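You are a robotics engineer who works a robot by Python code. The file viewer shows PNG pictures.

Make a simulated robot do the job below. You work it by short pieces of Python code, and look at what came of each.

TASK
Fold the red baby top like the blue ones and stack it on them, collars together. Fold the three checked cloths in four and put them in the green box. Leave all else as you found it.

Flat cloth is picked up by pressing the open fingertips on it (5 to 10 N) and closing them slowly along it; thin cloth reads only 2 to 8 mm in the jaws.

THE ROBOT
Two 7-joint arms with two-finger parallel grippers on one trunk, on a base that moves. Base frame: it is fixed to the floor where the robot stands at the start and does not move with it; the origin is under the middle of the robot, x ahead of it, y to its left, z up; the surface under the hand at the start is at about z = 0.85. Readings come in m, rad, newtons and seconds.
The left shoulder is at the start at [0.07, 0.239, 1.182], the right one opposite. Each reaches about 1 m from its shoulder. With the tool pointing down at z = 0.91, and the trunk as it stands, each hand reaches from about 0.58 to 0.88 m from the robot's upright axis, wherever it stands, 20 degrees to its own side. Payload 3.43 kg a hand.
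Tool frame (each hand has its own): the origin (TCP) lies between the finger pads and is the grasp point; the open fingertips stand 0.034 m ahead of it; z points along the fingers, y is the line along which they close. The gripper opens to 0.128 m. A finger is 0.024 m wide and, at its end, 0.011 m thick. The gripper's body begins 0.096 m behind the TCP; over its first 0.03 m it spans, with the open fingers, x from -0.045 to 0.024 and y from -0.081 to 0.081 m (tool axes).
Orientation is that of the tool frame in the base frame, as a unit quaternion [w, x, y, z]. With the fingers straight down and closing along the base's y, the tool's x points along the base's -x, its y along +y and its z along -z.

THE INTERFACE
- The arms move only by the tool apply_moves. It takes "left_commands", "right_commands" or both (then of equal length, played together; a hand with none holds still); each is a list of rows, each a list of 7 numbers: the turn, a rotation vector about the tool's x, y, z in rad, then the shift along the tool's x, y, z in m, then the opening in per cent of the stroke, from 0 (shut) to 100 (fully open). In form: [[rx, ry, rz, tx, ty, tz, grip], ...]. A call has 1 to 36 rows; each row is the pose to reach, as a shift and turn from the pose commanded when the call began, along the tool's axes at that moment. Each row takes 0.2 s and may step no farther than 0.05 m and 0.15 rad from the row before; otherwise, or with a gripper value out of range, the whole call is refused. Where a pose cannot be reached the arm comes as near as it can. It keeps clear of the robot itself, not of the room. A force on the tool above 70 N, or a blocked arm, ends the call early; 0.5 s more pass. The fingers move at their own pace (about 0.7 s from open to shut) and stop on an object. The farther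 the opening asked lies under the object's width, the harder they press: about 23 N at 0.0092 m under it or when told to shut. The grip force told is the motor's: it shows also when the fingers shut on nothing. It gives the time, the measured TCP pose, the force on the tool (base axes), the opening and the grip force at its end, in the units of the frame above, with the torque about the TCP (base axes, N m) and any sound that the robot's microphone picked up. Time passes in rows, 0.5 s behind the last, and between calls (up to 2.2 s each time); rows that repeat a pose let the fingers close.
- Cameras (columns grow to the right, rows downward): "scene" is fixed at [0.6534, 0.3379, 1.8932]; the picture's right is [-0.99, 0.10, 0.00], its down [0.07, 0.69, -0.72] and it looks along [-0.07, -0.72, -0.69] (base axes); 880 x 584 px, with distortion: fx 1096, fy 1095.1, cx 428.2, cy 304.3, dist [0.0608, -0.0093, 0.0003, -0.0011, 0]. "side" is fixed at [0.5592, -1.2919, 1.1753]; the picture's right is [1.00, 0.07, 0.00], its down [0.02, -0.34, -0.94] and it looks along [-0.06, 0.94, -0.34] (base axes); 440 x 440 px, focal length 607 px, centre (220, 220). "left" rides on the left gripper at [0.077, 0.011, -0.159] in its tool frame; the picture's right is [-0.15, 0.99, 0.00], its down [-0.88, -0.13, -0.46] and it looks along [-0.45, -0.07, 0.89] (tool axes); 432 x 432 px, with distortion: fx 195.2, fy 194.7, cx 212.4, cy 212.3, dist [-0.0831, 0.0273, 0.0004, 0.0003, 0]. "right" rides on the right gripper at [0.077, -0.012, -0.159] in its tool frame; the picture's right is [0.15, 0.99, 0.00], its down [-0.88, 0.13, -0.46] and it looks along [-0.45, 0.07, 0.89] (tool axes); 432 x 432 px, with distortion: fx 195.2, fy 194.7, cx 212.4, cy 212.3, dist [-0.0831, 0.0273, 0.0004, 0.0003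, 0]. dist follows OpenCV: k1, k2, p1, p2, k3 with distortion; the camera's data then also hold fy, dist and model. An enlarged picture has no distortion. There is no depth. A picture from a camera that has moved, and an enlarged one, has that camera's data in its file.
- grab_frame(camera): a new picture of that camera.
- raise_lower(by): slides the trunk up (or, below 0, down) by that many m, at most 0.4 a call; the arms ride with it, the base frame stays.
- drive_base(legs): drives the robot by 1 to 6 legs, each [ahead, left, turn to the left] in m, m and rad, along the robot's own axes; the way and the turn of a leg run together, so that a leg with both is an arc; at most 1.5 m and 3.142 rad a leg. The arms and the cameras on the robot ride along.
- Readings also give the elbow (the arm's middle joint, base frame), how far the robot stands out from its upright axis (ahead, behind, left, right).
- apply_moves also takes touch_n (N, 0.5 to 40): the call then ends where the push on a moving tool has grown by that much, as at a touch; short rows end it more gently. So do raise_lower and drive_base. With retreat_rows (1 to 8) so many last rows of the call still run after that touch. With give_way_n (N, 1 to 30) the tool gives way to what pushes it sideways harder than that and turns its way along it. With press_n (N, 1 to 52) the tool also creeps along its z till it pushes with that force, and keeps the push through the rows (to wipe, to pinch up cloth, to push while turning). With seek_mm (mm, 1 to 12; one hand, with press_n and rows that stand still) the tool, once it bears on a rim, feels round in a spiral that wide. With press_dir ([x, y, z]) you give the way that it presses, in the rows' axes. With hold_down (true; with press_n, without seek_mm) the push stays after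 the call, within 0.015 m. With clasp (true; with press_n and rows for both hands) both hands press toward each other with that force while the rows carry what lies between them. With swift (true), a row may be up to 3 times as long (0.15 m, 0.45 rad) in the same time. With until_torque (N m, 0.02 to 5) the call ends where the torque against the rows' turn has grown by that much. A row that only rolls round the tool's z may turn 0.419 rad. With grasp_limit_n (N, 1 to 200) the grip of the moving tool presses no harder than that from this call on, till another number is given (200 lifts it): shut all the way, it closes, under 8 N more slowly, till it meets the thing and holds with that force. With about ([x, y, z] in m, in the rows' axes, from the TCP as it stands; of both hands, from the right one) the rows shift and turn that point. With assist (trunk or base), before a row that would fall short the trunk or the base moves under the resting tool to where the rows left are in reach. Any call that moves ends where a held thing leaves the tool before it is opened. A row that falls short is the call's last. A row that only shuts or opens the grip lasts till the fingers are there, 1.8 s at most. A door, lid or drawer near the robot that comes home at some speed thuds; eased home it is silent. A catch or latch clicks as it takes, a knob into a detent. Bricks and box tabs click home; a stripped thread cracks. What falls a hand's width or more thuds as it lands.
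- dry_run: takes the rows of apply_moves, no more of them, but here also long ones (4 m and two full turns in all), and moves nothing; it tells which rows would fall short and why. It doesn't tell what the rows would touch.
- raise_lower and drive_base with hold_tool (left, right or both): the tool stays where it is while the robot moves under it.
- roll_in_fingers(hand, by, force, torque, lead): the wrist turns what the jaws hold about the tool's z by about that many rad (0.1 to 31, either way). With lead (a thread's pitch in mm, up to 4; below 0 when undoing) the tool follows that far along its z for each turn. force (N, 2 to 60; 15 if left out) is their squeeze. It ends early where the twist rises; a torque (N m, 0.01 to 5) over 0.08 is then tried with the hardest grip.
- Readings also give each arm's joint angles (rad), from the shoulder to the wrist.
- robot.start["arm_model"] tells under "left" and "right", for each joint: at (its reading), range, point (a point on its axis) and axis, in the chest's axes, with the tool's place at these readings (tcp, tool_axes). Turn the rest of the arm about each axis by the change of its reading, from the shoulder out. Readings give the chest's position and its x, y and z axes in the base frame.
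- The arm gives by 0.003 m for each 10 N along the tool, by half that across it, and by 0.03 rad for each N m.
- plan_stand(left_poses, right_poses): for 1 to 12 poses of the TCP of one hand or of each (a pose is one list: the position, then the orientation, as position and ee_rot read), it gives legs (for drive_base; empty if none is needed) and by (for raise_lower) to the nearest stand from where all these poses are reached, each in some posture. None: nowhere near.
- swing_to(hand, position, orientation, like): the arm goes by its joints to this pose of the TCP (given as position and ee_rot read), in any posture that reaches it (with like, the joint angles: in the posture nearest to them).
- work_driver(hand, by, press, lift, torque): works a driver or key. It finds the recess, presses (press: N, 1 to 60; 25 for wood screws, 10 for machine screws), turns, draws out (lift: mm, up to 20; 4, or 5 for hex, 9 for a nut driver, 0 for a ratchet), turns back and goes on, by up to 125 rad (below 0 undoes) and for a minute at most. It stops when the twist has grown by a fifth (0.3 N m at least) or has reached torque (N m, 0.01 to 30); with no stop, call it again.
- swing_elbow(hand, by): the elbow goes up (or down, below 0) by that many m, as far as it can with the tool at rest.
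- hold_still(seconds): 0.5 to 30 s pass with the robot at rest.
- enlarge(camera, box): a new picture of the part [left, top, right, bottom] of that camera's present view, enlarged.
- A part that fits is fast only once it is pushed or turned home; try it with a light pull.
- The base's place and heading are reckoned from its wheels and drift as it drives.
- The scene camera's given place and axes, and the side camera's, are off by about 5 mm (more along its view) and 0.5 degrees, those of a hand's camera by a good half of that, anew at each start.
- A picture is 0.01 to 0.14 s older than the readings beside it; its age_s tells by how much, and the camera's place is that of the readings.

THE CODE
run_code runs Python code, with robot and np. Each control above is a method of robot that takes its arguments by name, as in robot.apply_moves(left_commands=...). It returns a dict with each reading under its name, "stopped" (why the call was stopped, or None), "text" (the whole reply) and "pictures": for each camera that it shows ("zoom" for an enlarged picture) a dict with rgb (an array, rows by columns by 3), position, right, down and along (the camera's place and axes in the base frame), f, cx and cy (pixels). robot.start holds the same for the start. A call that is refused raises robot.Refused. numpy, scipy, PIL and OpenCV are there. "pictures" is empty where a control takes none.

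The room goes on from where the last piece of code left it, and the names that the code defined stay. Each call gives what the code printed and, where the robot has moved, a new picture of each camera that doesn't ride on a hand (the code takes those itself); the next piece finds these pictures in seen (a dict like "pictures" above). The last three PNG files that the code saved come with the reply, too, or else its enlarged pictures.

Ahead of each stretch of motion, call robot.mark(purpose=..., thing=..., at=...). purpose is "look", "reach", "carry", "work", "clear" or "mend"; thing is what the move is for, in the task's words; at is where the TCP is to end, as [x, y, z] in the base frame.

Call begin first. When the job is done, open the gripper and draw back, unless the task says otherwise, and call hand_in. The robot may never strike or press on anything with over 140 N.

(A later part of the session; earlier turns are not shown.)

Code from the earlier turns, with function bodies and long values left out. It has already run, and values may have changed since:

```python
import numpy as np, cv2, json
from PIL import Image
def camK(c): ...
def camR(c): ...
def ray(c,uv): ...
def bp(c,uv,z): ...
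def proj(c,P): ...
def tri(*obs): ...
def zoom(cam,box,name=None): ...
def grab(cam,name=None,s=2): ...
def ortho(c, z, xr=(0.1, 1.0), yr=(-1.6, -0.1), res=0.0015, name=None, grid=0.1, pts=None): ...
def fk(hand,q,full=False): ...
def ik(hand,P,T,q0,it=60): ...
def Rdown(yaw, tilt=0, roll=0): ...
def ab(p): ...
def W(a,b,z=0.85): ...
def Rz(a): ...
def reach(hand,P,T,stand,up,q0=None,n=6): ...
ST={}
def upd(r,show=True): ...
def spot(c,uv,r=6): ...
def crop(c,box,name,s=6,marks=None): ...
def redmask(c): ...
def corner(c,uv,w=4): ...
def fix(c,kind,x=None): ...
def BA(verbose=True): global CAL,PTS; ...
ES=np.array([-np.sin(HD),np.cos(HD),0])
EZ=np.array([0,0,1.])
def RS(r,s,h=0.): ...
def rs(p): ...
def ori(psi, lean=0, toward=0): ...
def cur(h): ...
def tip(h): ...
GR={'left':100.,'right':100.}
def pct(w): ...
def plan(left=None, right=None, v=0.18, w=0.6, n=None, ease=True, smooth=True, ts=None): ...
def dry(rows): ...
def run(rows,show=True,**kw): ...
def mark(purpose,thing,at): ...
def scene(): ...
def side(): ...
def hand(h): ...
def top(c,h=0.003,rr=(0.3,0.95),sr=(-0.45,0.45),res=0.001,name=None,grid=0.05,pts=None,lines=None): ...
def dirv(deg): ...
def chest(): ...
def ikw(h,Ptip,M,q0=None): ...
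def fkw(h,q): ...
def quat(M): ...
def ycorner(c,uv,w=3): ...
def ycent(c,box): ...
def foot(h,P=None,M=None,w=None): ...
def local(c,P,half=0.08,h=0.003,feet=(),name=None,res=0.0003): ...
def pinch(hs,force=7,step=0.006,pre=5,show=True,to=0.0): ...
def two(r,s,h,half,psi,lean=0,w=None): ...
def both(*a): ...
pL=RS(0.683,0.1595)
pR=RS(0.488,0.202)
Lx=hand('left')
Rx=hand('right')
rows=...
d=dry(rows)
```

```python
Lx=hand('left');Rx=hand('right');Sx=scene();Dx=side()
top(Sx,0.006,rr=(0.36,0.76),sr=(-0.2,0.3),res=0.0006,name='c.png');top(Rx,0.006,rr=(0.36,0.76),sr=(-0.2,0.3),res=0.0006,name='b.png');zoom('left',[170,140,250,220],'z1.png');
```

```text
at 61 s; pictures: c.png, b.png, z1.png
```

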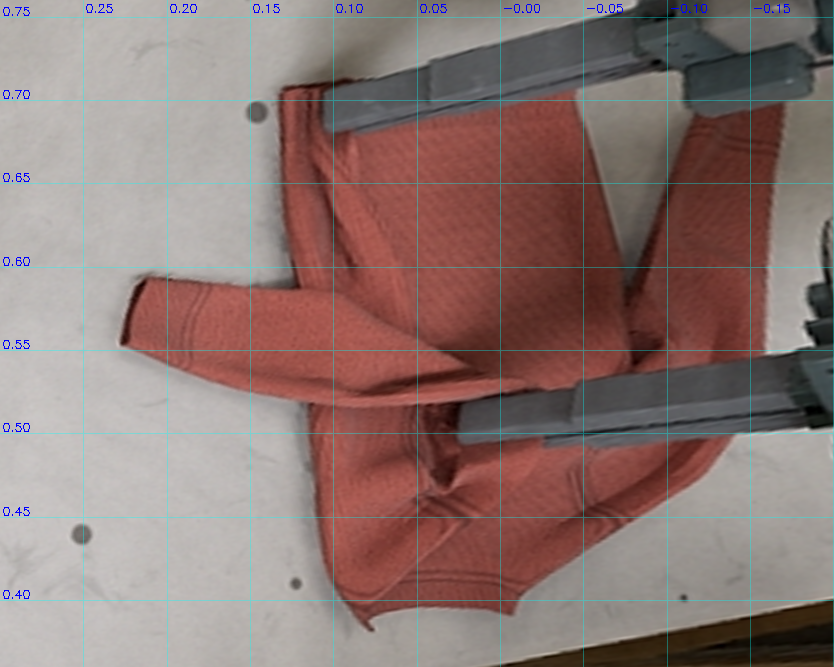

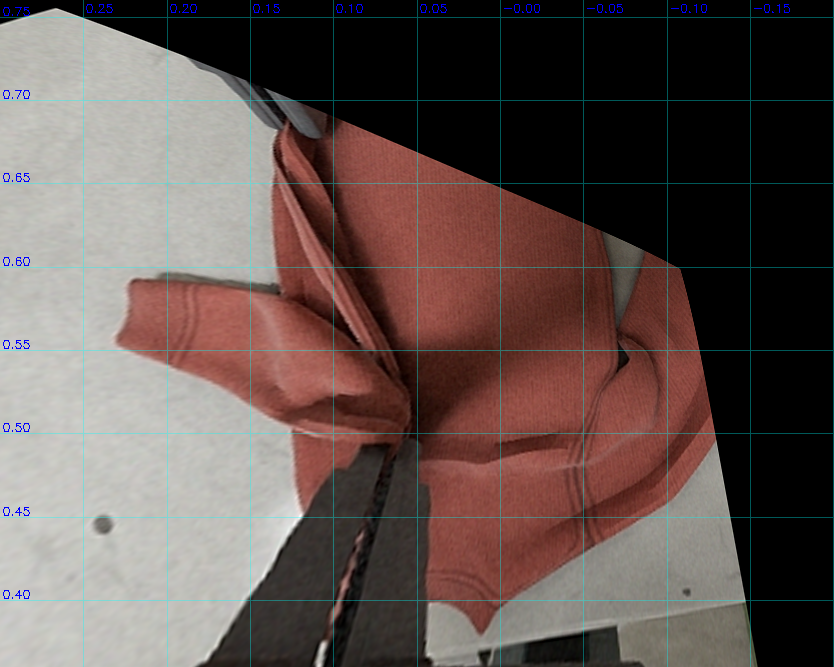

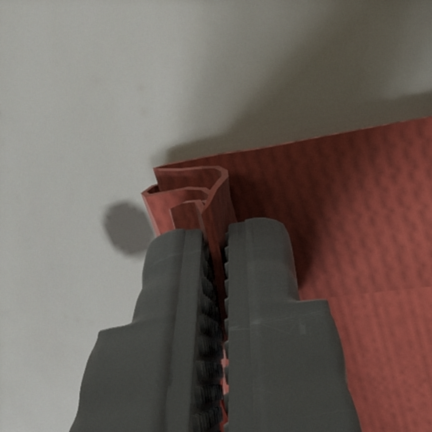

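```python
mark('clear','red baby top left side',RS(0.688,0.106,0.024))
rows=plan(left=[(RS(0.688,0.110,0.019),ori(-4,18,90),0.0),(RS(0.688,0.107,0.022),ori(-4,10,90),0.02),(RS(0.688,0.106,0.024),ori(-4,4,90),0.034)],
          right=[(RS(0.498,0.062,0.028),ori(-24,25,90),0.0),(RS(0.498,0.058,0.030),ori(-24,22,90),0.02),(RS(0.498,0.048,0.04),ori(-24,18,90),0.034)],ts=[0.4,0.4,0.4],ease=False)
d=dry(rows)
if 'every row' in d['text']: r=run(rows)
zoom('left',[150,120,280,250],'z1.png');zoom('right',[130,100,300,270],'z2.png');zoom('scene',[320,170,600,355],'z3.png');
```

```text
rows 7 | every row is in reach
t 62.8 stop:None
  left [ 0.6183 -0.8487  0.9062] F [ 0.3 -1.3 -1. ] w 0.0343 gf 0.0 q [ 1.51  0.31 -1.86  1.32 -1.6   1.32  0.95]
  right [ 0.4164 -0.8478  0.9206] F [-0.9  0.8 -0.6] w 0.0339 gf 0.0 q [ 1.05  0.36 -1.31  1.95 -1.98  1.48  1.9 ]
  tip left [0.6884 0.1069 0.0238]
  tip right [0.4977 0.0489 0.0398]
at 63 s; pictures: scene, side, z1.png, z2.png, z3.png
```

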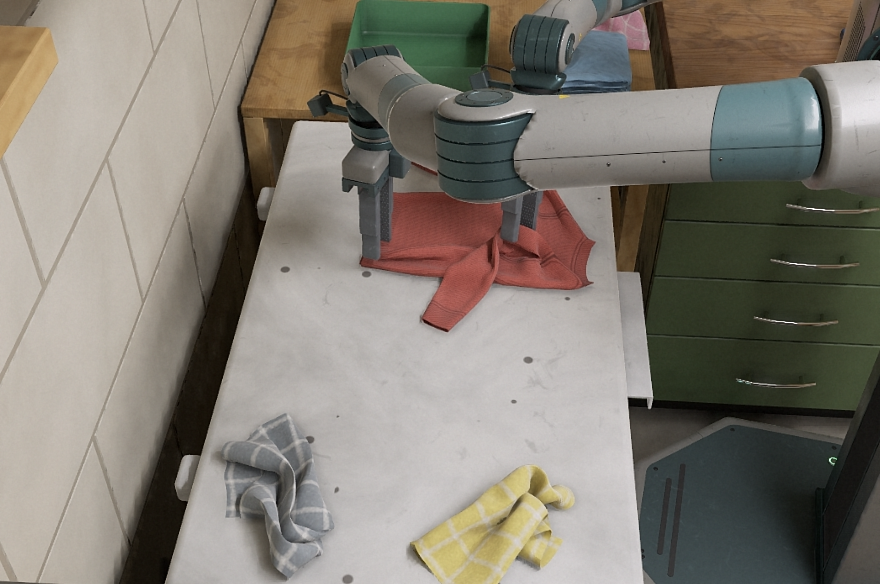

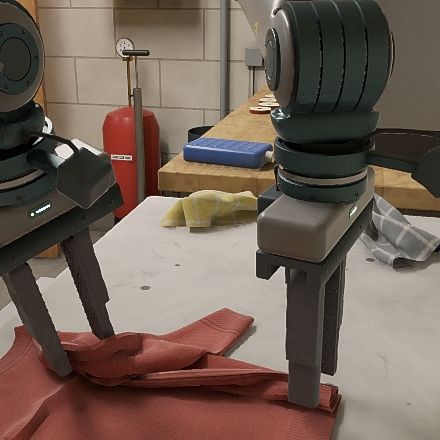

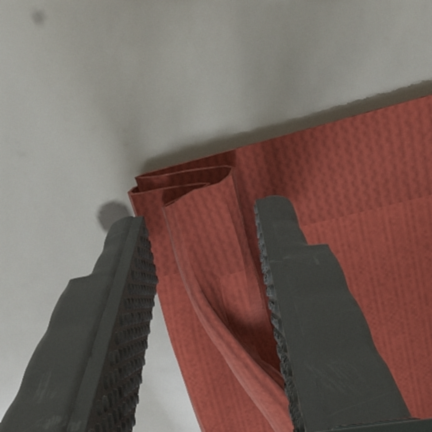

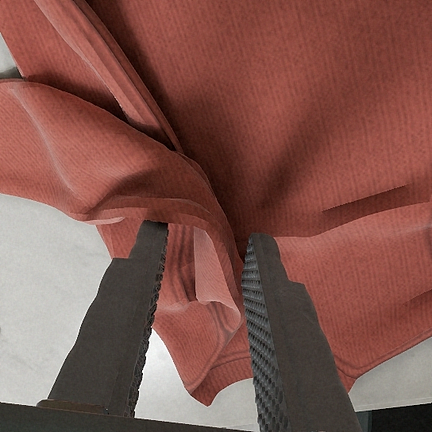

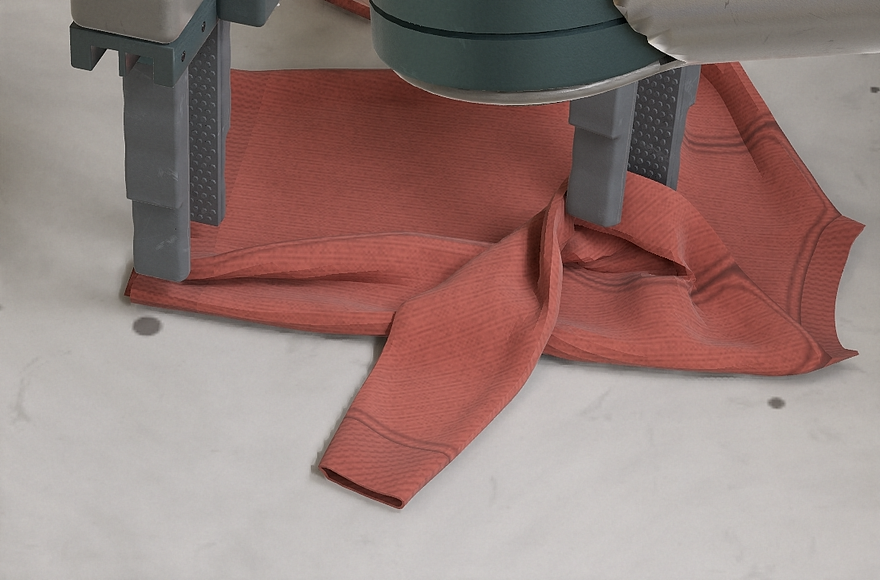

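```python
pC=RS(0.566,0.204)
mark('work','red baby top left side',RS(0.688,0.055,0.013))
rows=plan(left=[(RS(0.688,0.106,0.016),ori(-4,0,90)),(RS(0.688,0.055,0.013),),(RS(0.68,0.06,0.05),),(RS(0.61,0.18,0.07),ori(-14),0.03),(pC+0.035*EZ,ori(-17),0.03)],
          right=[(RS(0.496,0.044,0.028),ori(-24,10,90)),(RS(0.49,-0.008,0.024),ori(-24,0,90)),(RS(0.50,-0.04,0.06),),(RS(0.58,-0.13,0.09),ori(-10),0.03),(RS(0.63,-0.18,0.09),ori(-5),0.03)],ts=[0.3,0.7,0.4,0.9,0.6])
d=dry(rows)
if 'every row' in d['text']: r=run(rows)
Lx=hand('left');Rx=hand('right');Sx=scene()
local(Lx,pC,feet=foot('left',pC),h=0.005,name='a.png');grab('right','r.png');zoom('side',[0,260,400,440],'z3.png');
```

```text
rows 16 | every row is in reach
t 66.5 stop:None
  left [ 0.5355 -0.7134  0.9169] F [ 0.  -0.6 -0.3] w 0.0312 gf 0.0 q [ 1.54  0.7  -1.88  1.89 -1.7   1.26  0.91]
  right [ 0.4693 -1.0978  0.9731] F [-0.1  0.6 -1.1] w 0.0312 gf 0.0 q [ 1.29  0.6  -1.34  1.68 -1.79  1.67  1.14]
  tip left [0.5656 0.2044 0.0344]
  tip right [ 0.6305 -0.1801  0.0906]
at 67 s; pictures: scene, side, a.png, r.png, z3.png
```

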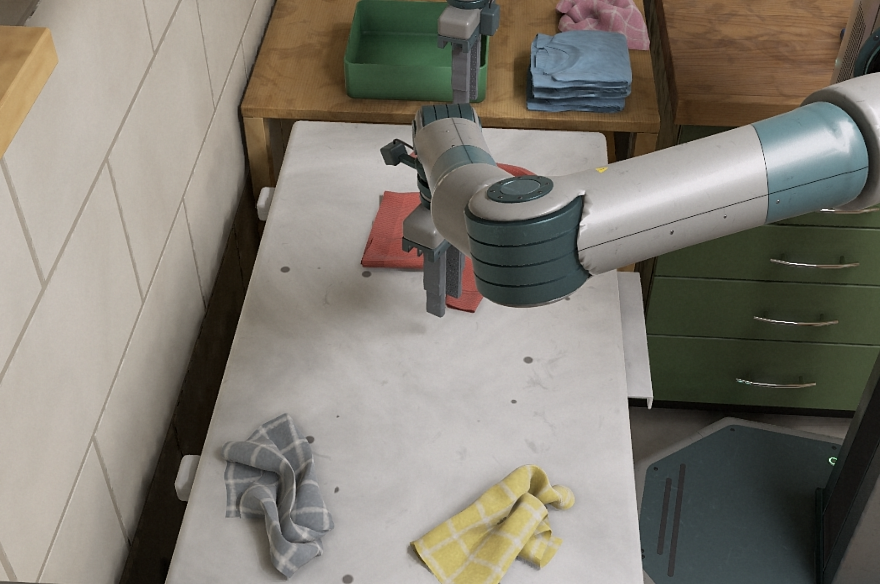

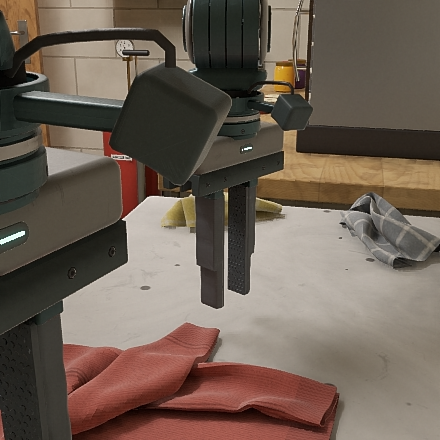

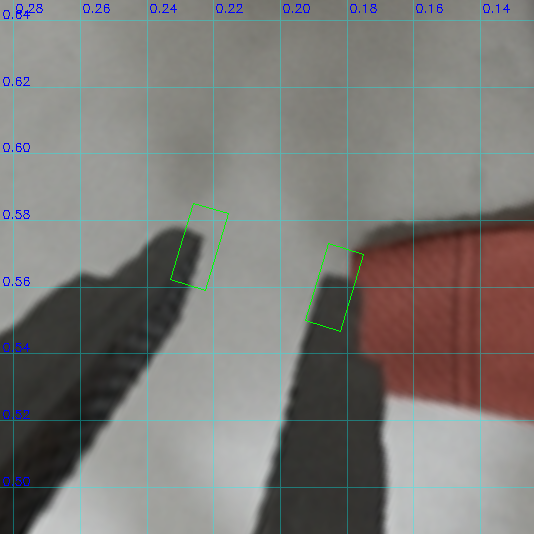

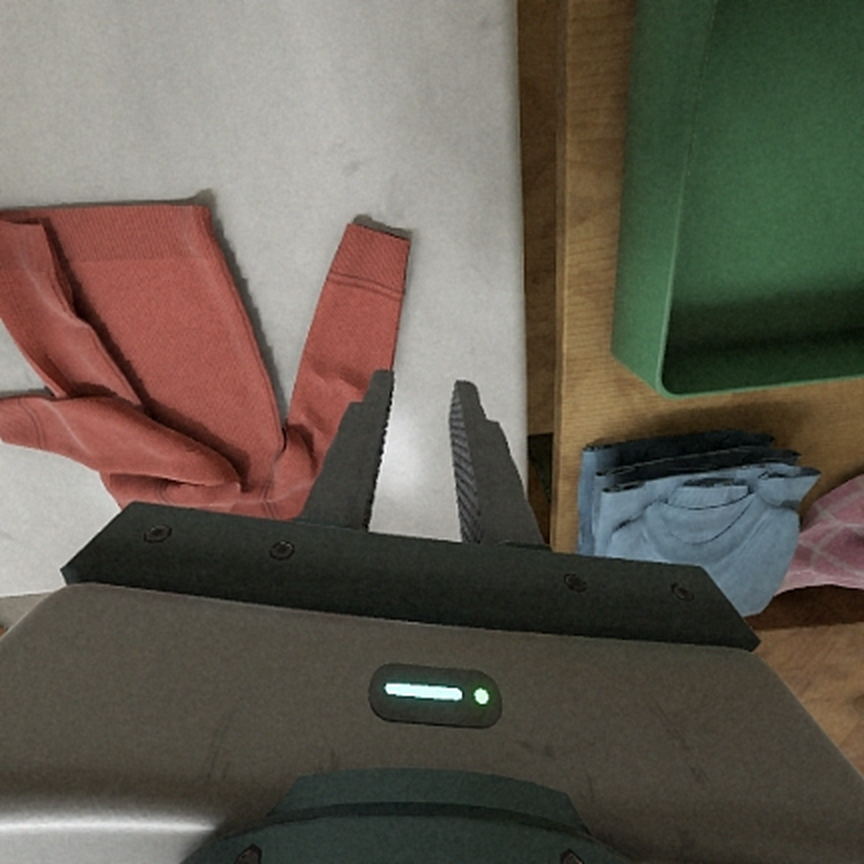

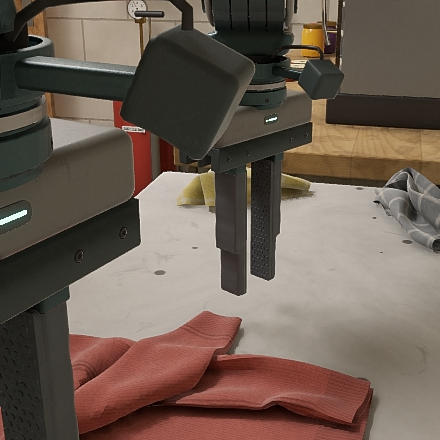

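```python
top(Lx,0.006,rr=(0.36,0.76),sr=(-0.2,0.3),res=0.0006,name='a.png');top(Rx,0.006,rr=(0.36,0.76),sr=(-0.2,0.3),res=0.0006,name='b.png');grab('left','l.png')
Dx=side()
for a,b in [((219,329),(450,308)),((186,322),(475,311.5))]:
    X,e=tri((Dx,a),(Sx,b));print(rs(X),e)
```

```text
[0.5633 0.1836 0.0053] [0.0022, 0.0022]
[0.5274 0.1818 0.006 ] [0.001, 0.001]
at 67 s; pictures: a.png, b.png, l.png
```

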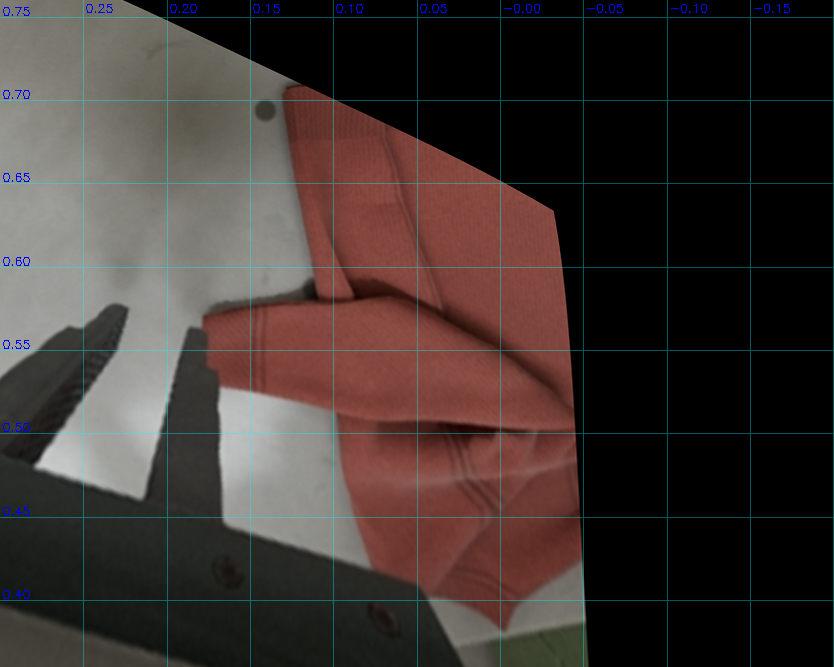

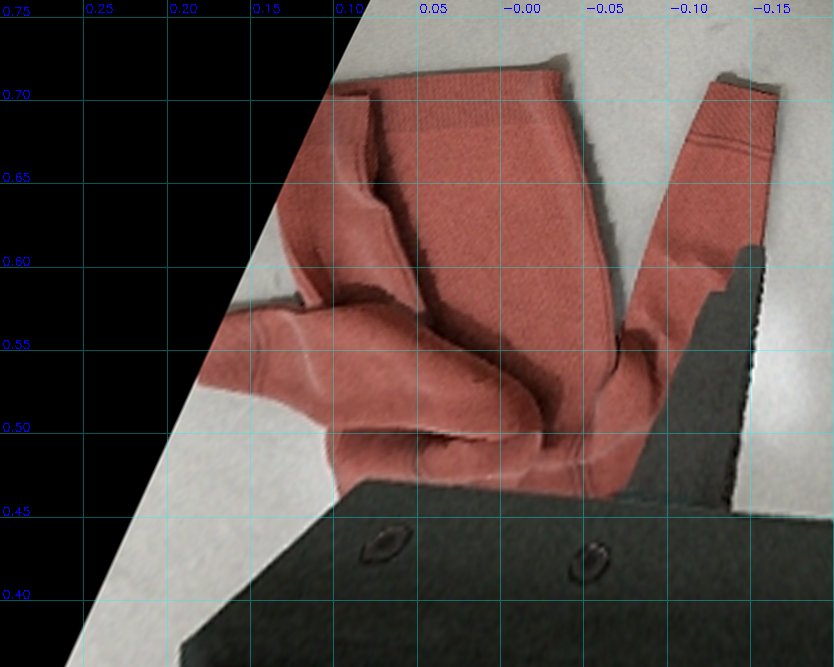

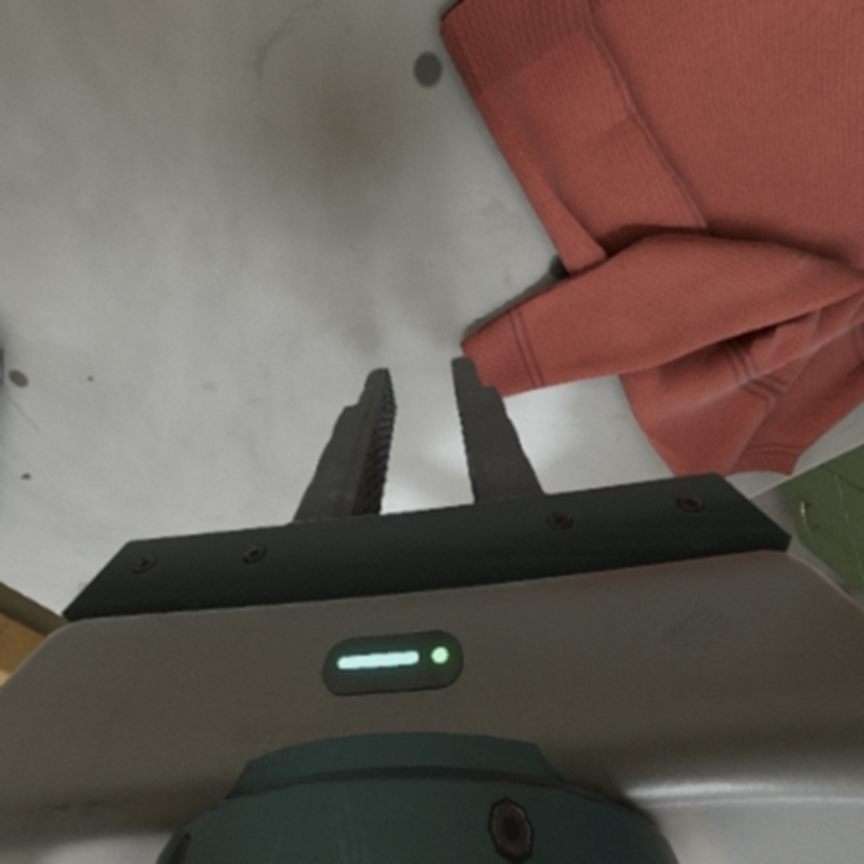

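```python
pC=RS(0.546,0.159)
mark('reach','red baby top left sleeve',pC)
run(plan(left=[(pC+0.03*EZ+0.008*ES,ori(-4)),(pC+0.008*EZ,ori(-2))],v=0.1),show=False)
r=pinch(['left'],force=6,step=0.008,pre=4)
zoom('left',[150,130,280,260],'z1.png');
rows=plan(left=[(RS(0.548,0.145,0.06),ori(8)),(RS(0.555,0.075,0.135),ori(45)),(RS(0.61,0.055,0.115),ori(85,5,180)),(RS(0.66,0.062,0.05),ori(92,15,180)),(RS(0.672,0.068,0.026),ori(94,22,180))],v=0.12)
dry(rows);
```

```text
t 75.7 stop:None
  left [ 0.5021 -0.7506  0.8866] F [-1.3  0.1  5.9] w 0.0039 gf 9.3 q [ 1.48  0.61 -1.89  1.89 -1.77  1.25  1.29]
  right [ 0.4695 -1.0975  0.9734] F [-0.6  0.6 -0.7] w 0.0312 gf 0.0 q [ 1.29  0.59 -1.34  1.68 -1.8   1.67  1.14]
  tip left [0.5462 0.1586 0.0041]
rows 20 | every row is in reach
at 76 s; pictures: scene, side, z1.png
```

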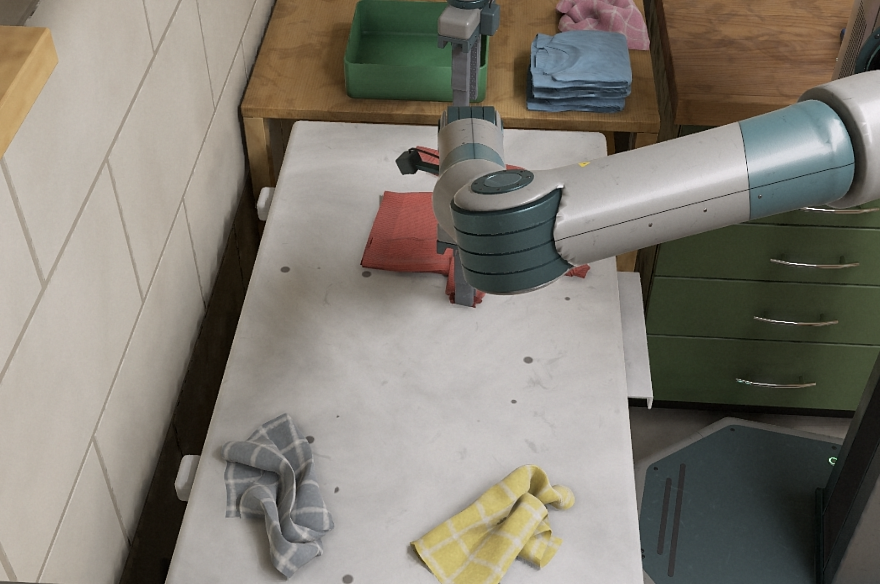

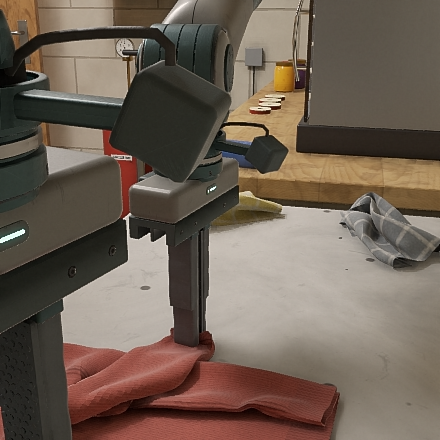

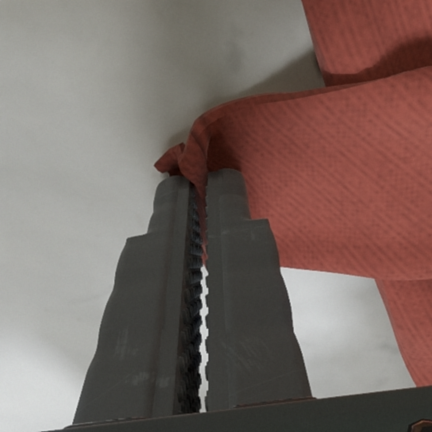

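```python
mark('work','red baby top left sleeve',RS(0.672,0.068,0.026)); r=run(rows)
Sx=scene();top(Sx,0.012,rr=(0.36,0.76),sr=(-0.2,0.3),res=0.0006,name='c.png');grab('right','r.png');grab('left','l.png');
```

```text
t 80.3 stop:None
  left [ 0.6026 -0.882   0.9033] F [-0.3 -1.3  0.5] w 0.0035 gf 8.6 q [ 1.41  0.09 -1.74  0.76 -1.31  1.62  2.29]
  right [ 0.4693 -1.0979  0.9735] F [-0.6  0.  -0.1] w 0.0312 gf 0.0 q [ 1.29  0.6  -1.34  1.68 -1.8   1.67  1.14]
  tip left [0.6719 0.0677 0.0233]
at 80 s; pictures: scene, side, c.png, r.png, l.png
```

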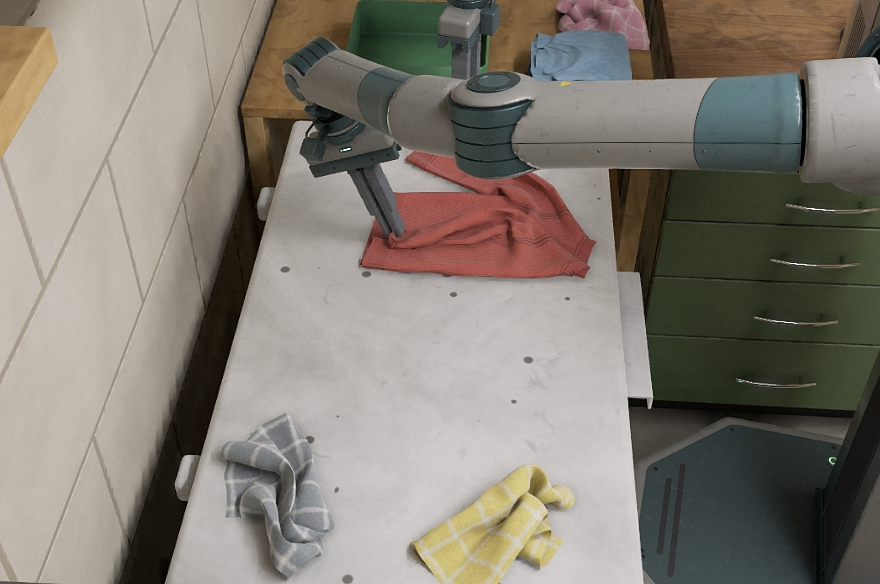

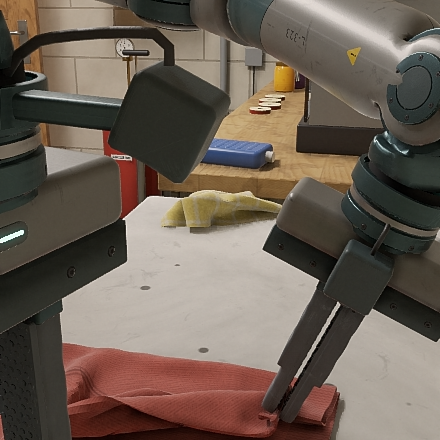

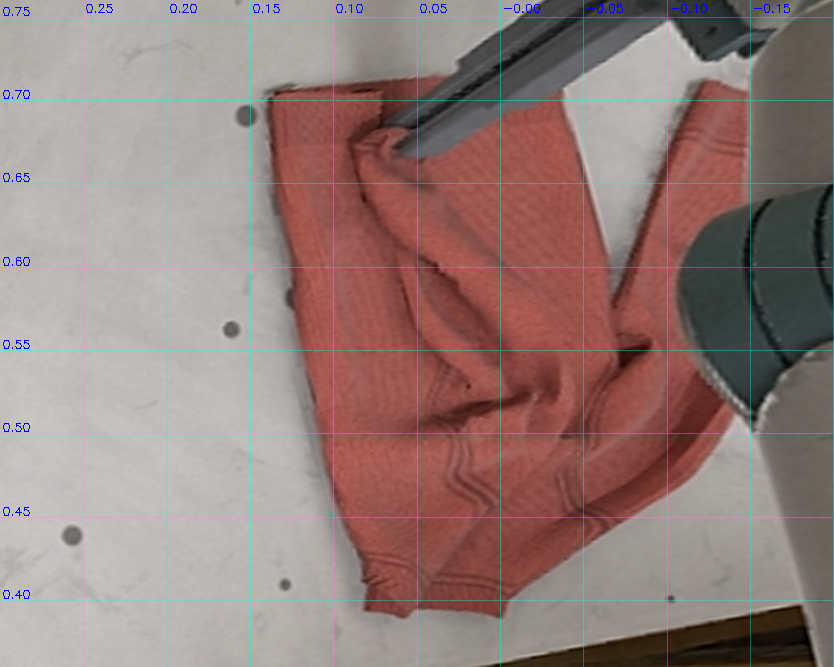

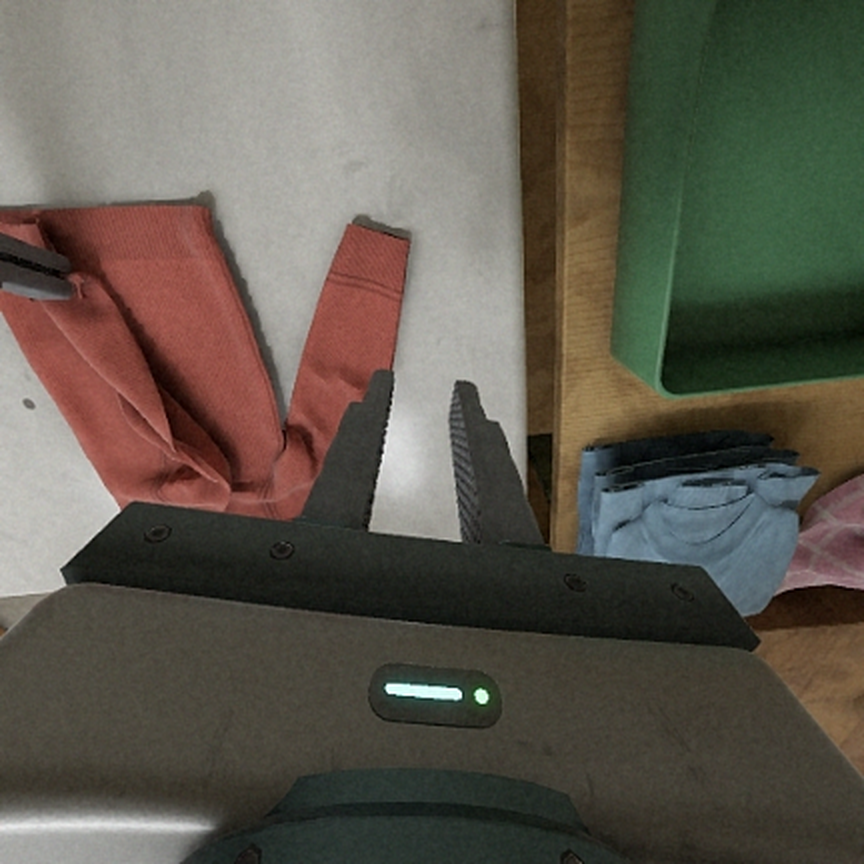

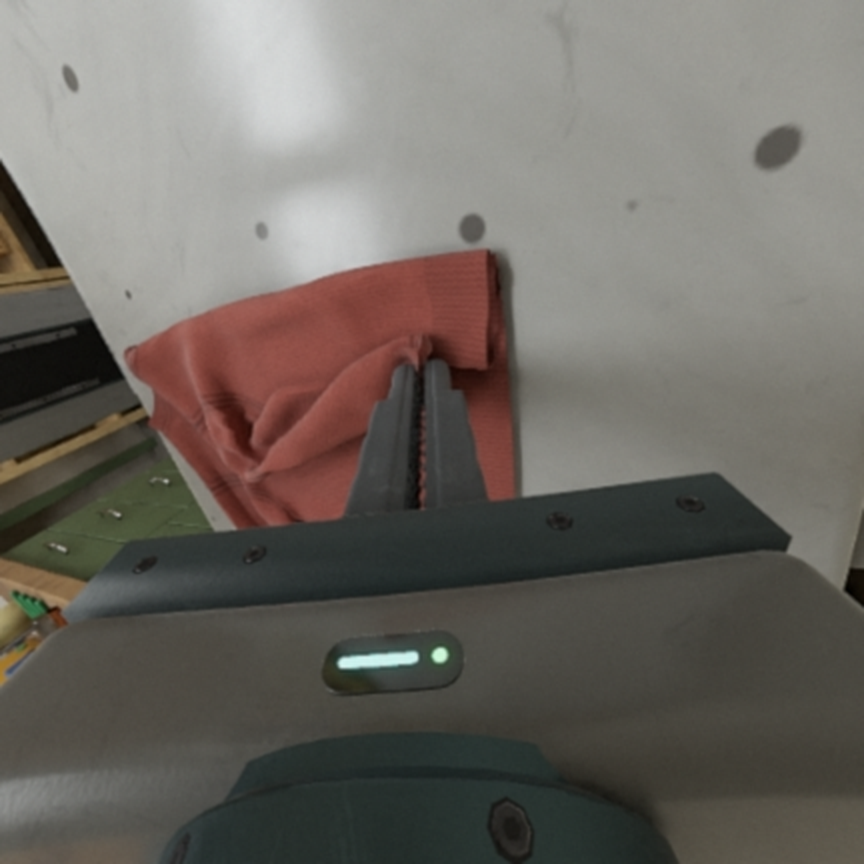

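```python
zs=fix(zoom('scene',[440,165,610,285],'z1.png'),'scene');zl=fix(zoom('left',[55,140,195,280],'z2.png'),'left');zr=fix(zoom('right',[20,160,160,300],'z3.png'),'right')
for a,b in [((252/2,478/2),(228/2,490/2))]:
    X,e=tri((hand('left'),a),(hand('right'),b));print(rs(X),e)
```

```text
[ 0.5093 -0.0256  0.022 ] [0.0042, 0.0042]
at 80 s; pictures: z1.png, z2.png, z3.png
```

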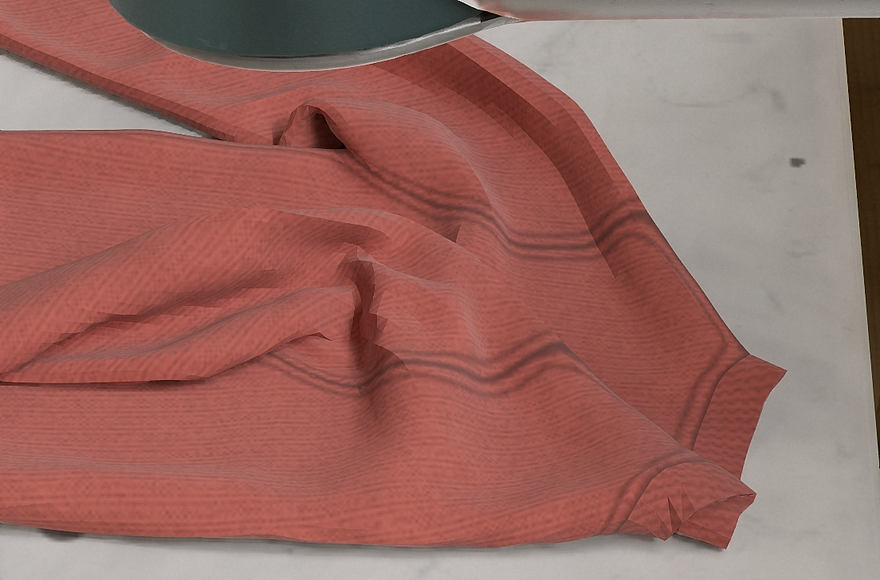

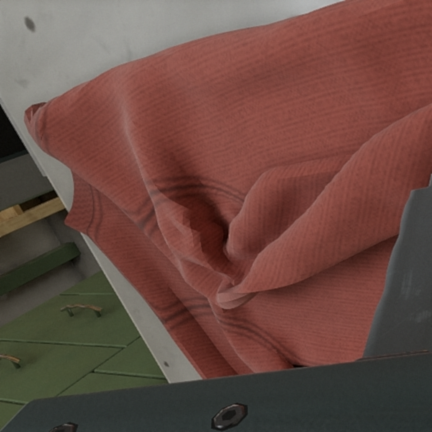

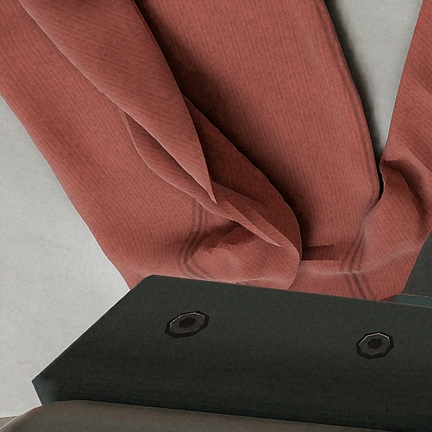

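```python
pB=RS(0.503,-0.016)
rows=plan(right=[(RS(0.53,-0.09,0.08),ori(-3,8,0),0.04),(pB+0.045*EZ,ori(0,8,0)),(pB+0.012*EZ,)],v=0.14)
d=dry(rows)
if 'every row' in d['text']:
    mark('mend','red baby top left shoulder',pB+0.012*EZ); r=run(rows)
zoom('right',[150,120,280,250],'z2.png');zoom('left',[55,140,195,280],'z1.png');
```

```text
rows 11 | every row is in reach
t 83.0 stop:None
  left [ 0.6029 -0.8818  0.9032] F [-0.3 -1.1  0.7] w 0.0035 gf 7.8 q [ 1.41  0.09 -1.74  0.76 -1.31  1.62  2.29]
  right [ 0.3984 -0.8992  0.894 ] F [ 0.   0.5 -0.2] w 0.0394 gf 0.1 q [ 1.14  0.34 -1.5   2.   -2.11  1.67  1.6 ]
  tip right [ 0.5023 -0.0161  0.0118]
at 83 s; pictures: scene, side, z2.png, z1.png
```

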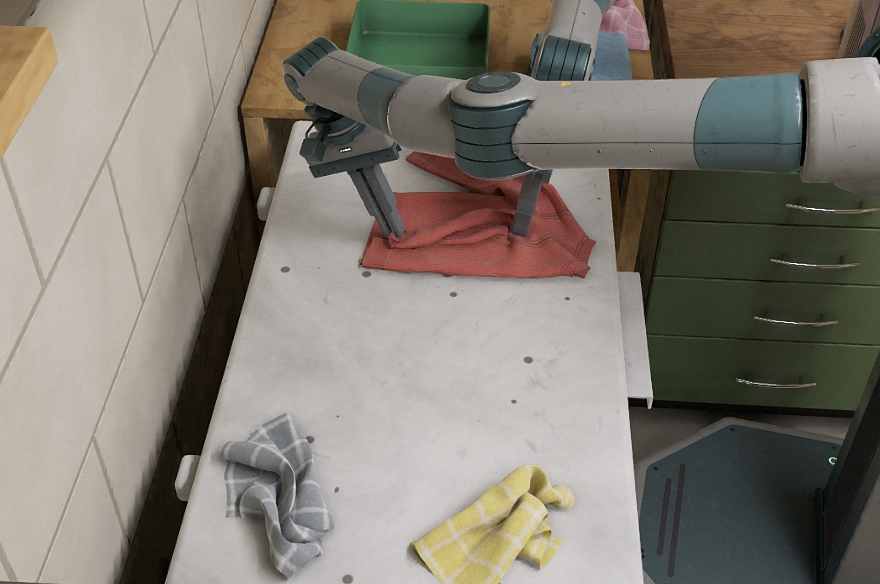

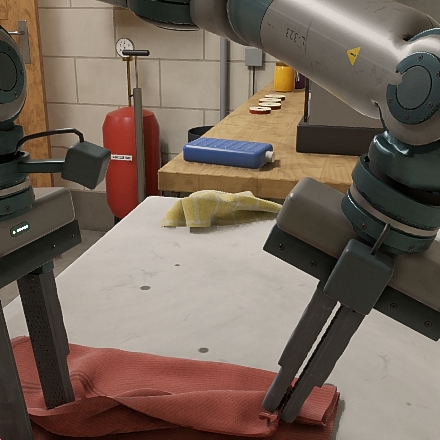

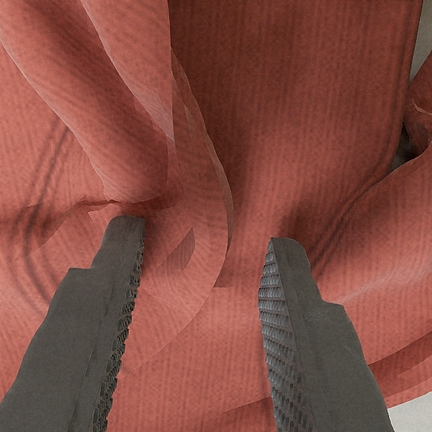

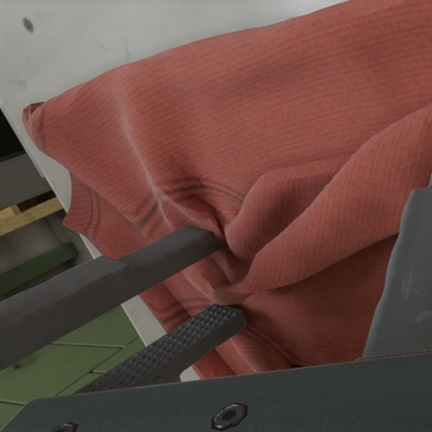

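```python
def shut(hs,step=0.01,show=True):
    w0=max(GR[h] for h in hs)*0.00128;n=int(max(2,np.floor(w0/step)))
    return run({h+'_commands':[[0]*6+[float(g)] for g in np.linspace(GR[h],0,n+1)[1:]]+[[0]*6+[0]] for h in hs},show)
mark('mend','red baby top left shoulder',RS(0.495,0.105,0.10))
r=shut(['right'])
if ST['right_gripper_width']>0.0015:
    rows=plan(right=[(RS(0.50,0.005,0.05),),(RS(0.495,0.06,0.09),),(RS(0.492,0.11,0.098),ori(0,8,0))],v=0.1)
    d=dry(rows)
    if 'every row' in d['text']: r=run(rows)
Sx=scene();top(Sx,0.006,rr=(0.36,0.76),sr=(-0.2,0.3),res=0.0006,name='c.png');grab('right','r.png');grab('left','l.png');
```

```text
t 89.7 stop:None
  left [ 0.6029 -0.8818  0.9032] F [-0.6 -1.   0.5] w 0.0035 gf 8.0 q [ 1.41  0.09 -1.74  0.75 -1.31  1.62  2.29]
  right [ 0.3983 -0.8989  0.8945] F [ 0.1  0.1 -0.2] w 0.0027 gf 10.1 q [ 1.14  0.34 -1.5   2.   -2.11  1.67  1.6 ]
  tip right [ 0.5021 -0.0158  0.0123]
rows 10 | every row is in reach
t 92.3 stop:None
  left [ 0.603  -0.8812  0.9032] F [-0.5 -0.7  0.9] w 0.0039 gf 8.3 q [ 1.41  0.09 -1.74  0.76 -1.31  1.62  2.29]
  right [ 0.4306 -0.7765  0.9788] F [ 0.4  0.  -1.3] w 0.0027 gf 10.4 q [ 1.31  0.04 -1.48  1.84 -1.95  1.75  1.75]
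  tip right [0.4922 0.1102 0.0966]
at 93 s; pictures: scene, side, c.png, r.png, l.png
```

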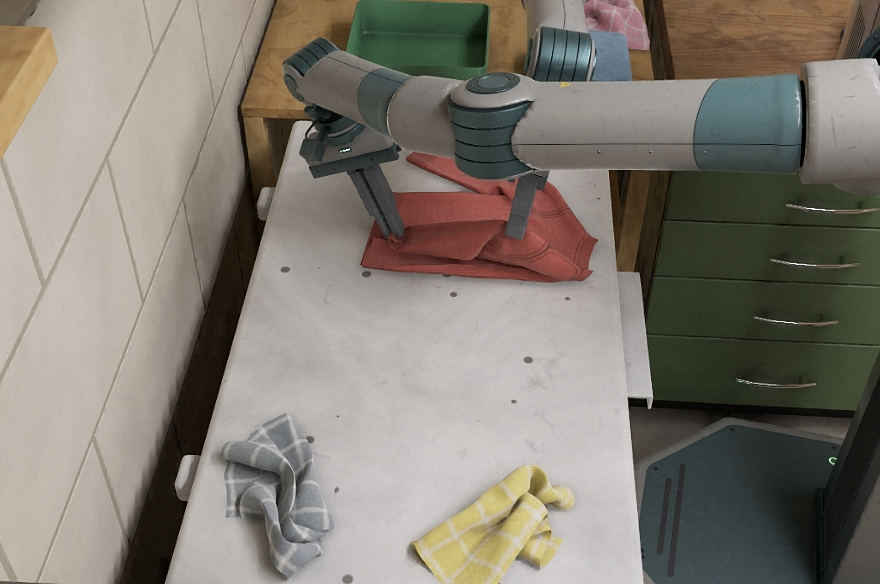

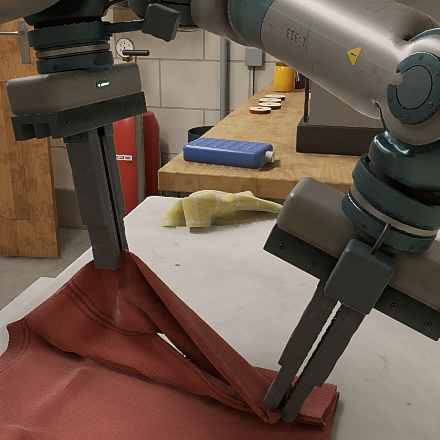

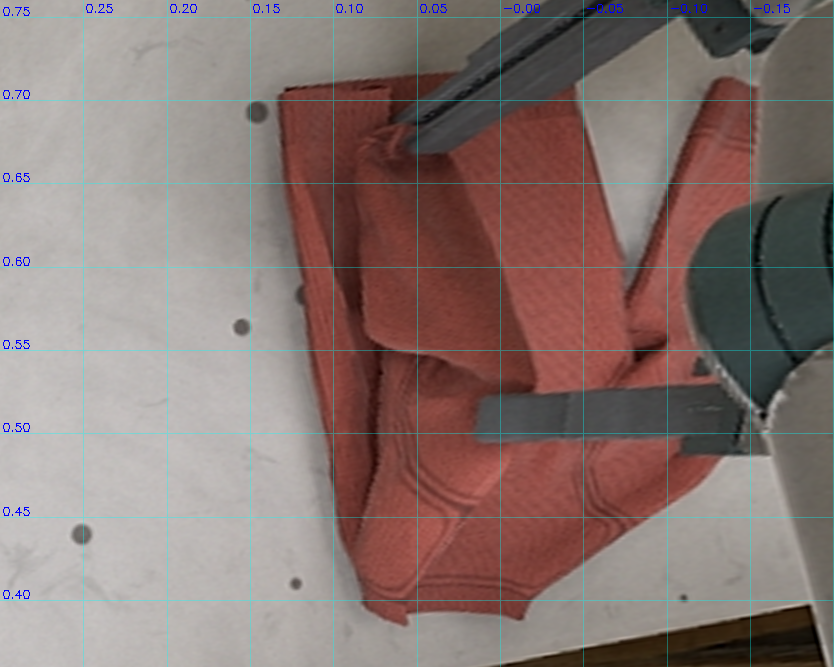

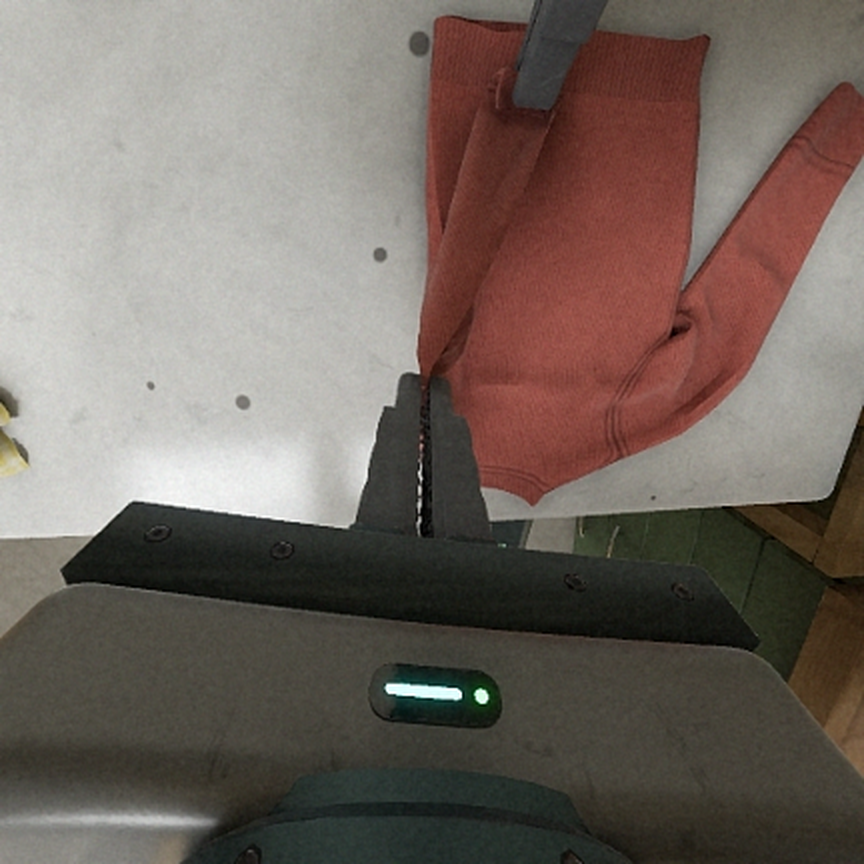

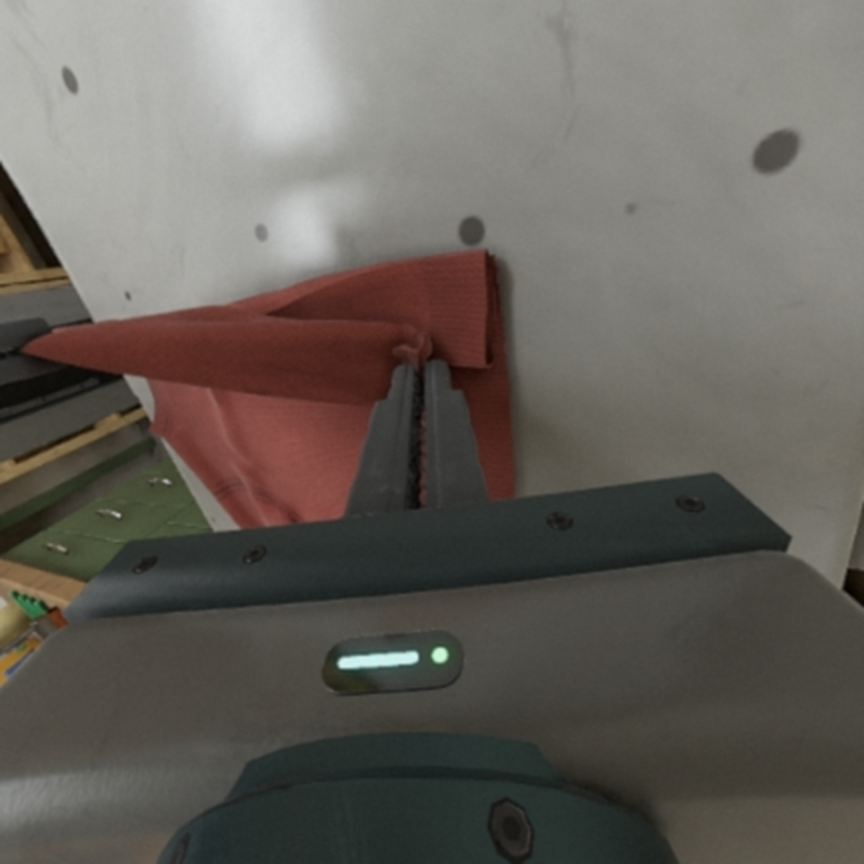

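```python
rows=plan(left=[(RS(0.662,0.10,0.05),ori(94,20,180))],right=[(RS(0.488,0.165,0.106),ori(5,8,0))],v=0.08)
d=dry(rows)
if 'every row' in d['text']:
    mark('mend','red baby top left shoulder',RS(0.488,0.165,0.106)); r=run(rows)
Sx=scene();top(Sx,0.006,rr=(0.36,0.76),sr=(-0.2,0.3),res=0.0006,name='c.png');grab('right','r.png');zoom('side',[0,220,300,440],'z1.png');
```

```text
rows 5 | every row is in reach
t 95.0 stop:None
  left [ 0.6017 -0.8483  0.9304] F [ 0.  -1.   0.6] w 0.0039 gf 8.1 q [ 1.46  0.23 -1.74  1.   -1.32  1.6   2.39]
  right [ 0.4445 -0.7236  0.988 ] F [-0.6 -0.3 -1.6] w 0.0027 gf 9.3 q [ 1.33 -0.09 -1.48  1.72 -1.94  1.74  1.68]
  tip left [0.661  0.0992 0.05  ]
  tip right [0.488  0.1647 0.1059]
at 95 s; pictures: scene, side, c.png, r.png, z1.png
```

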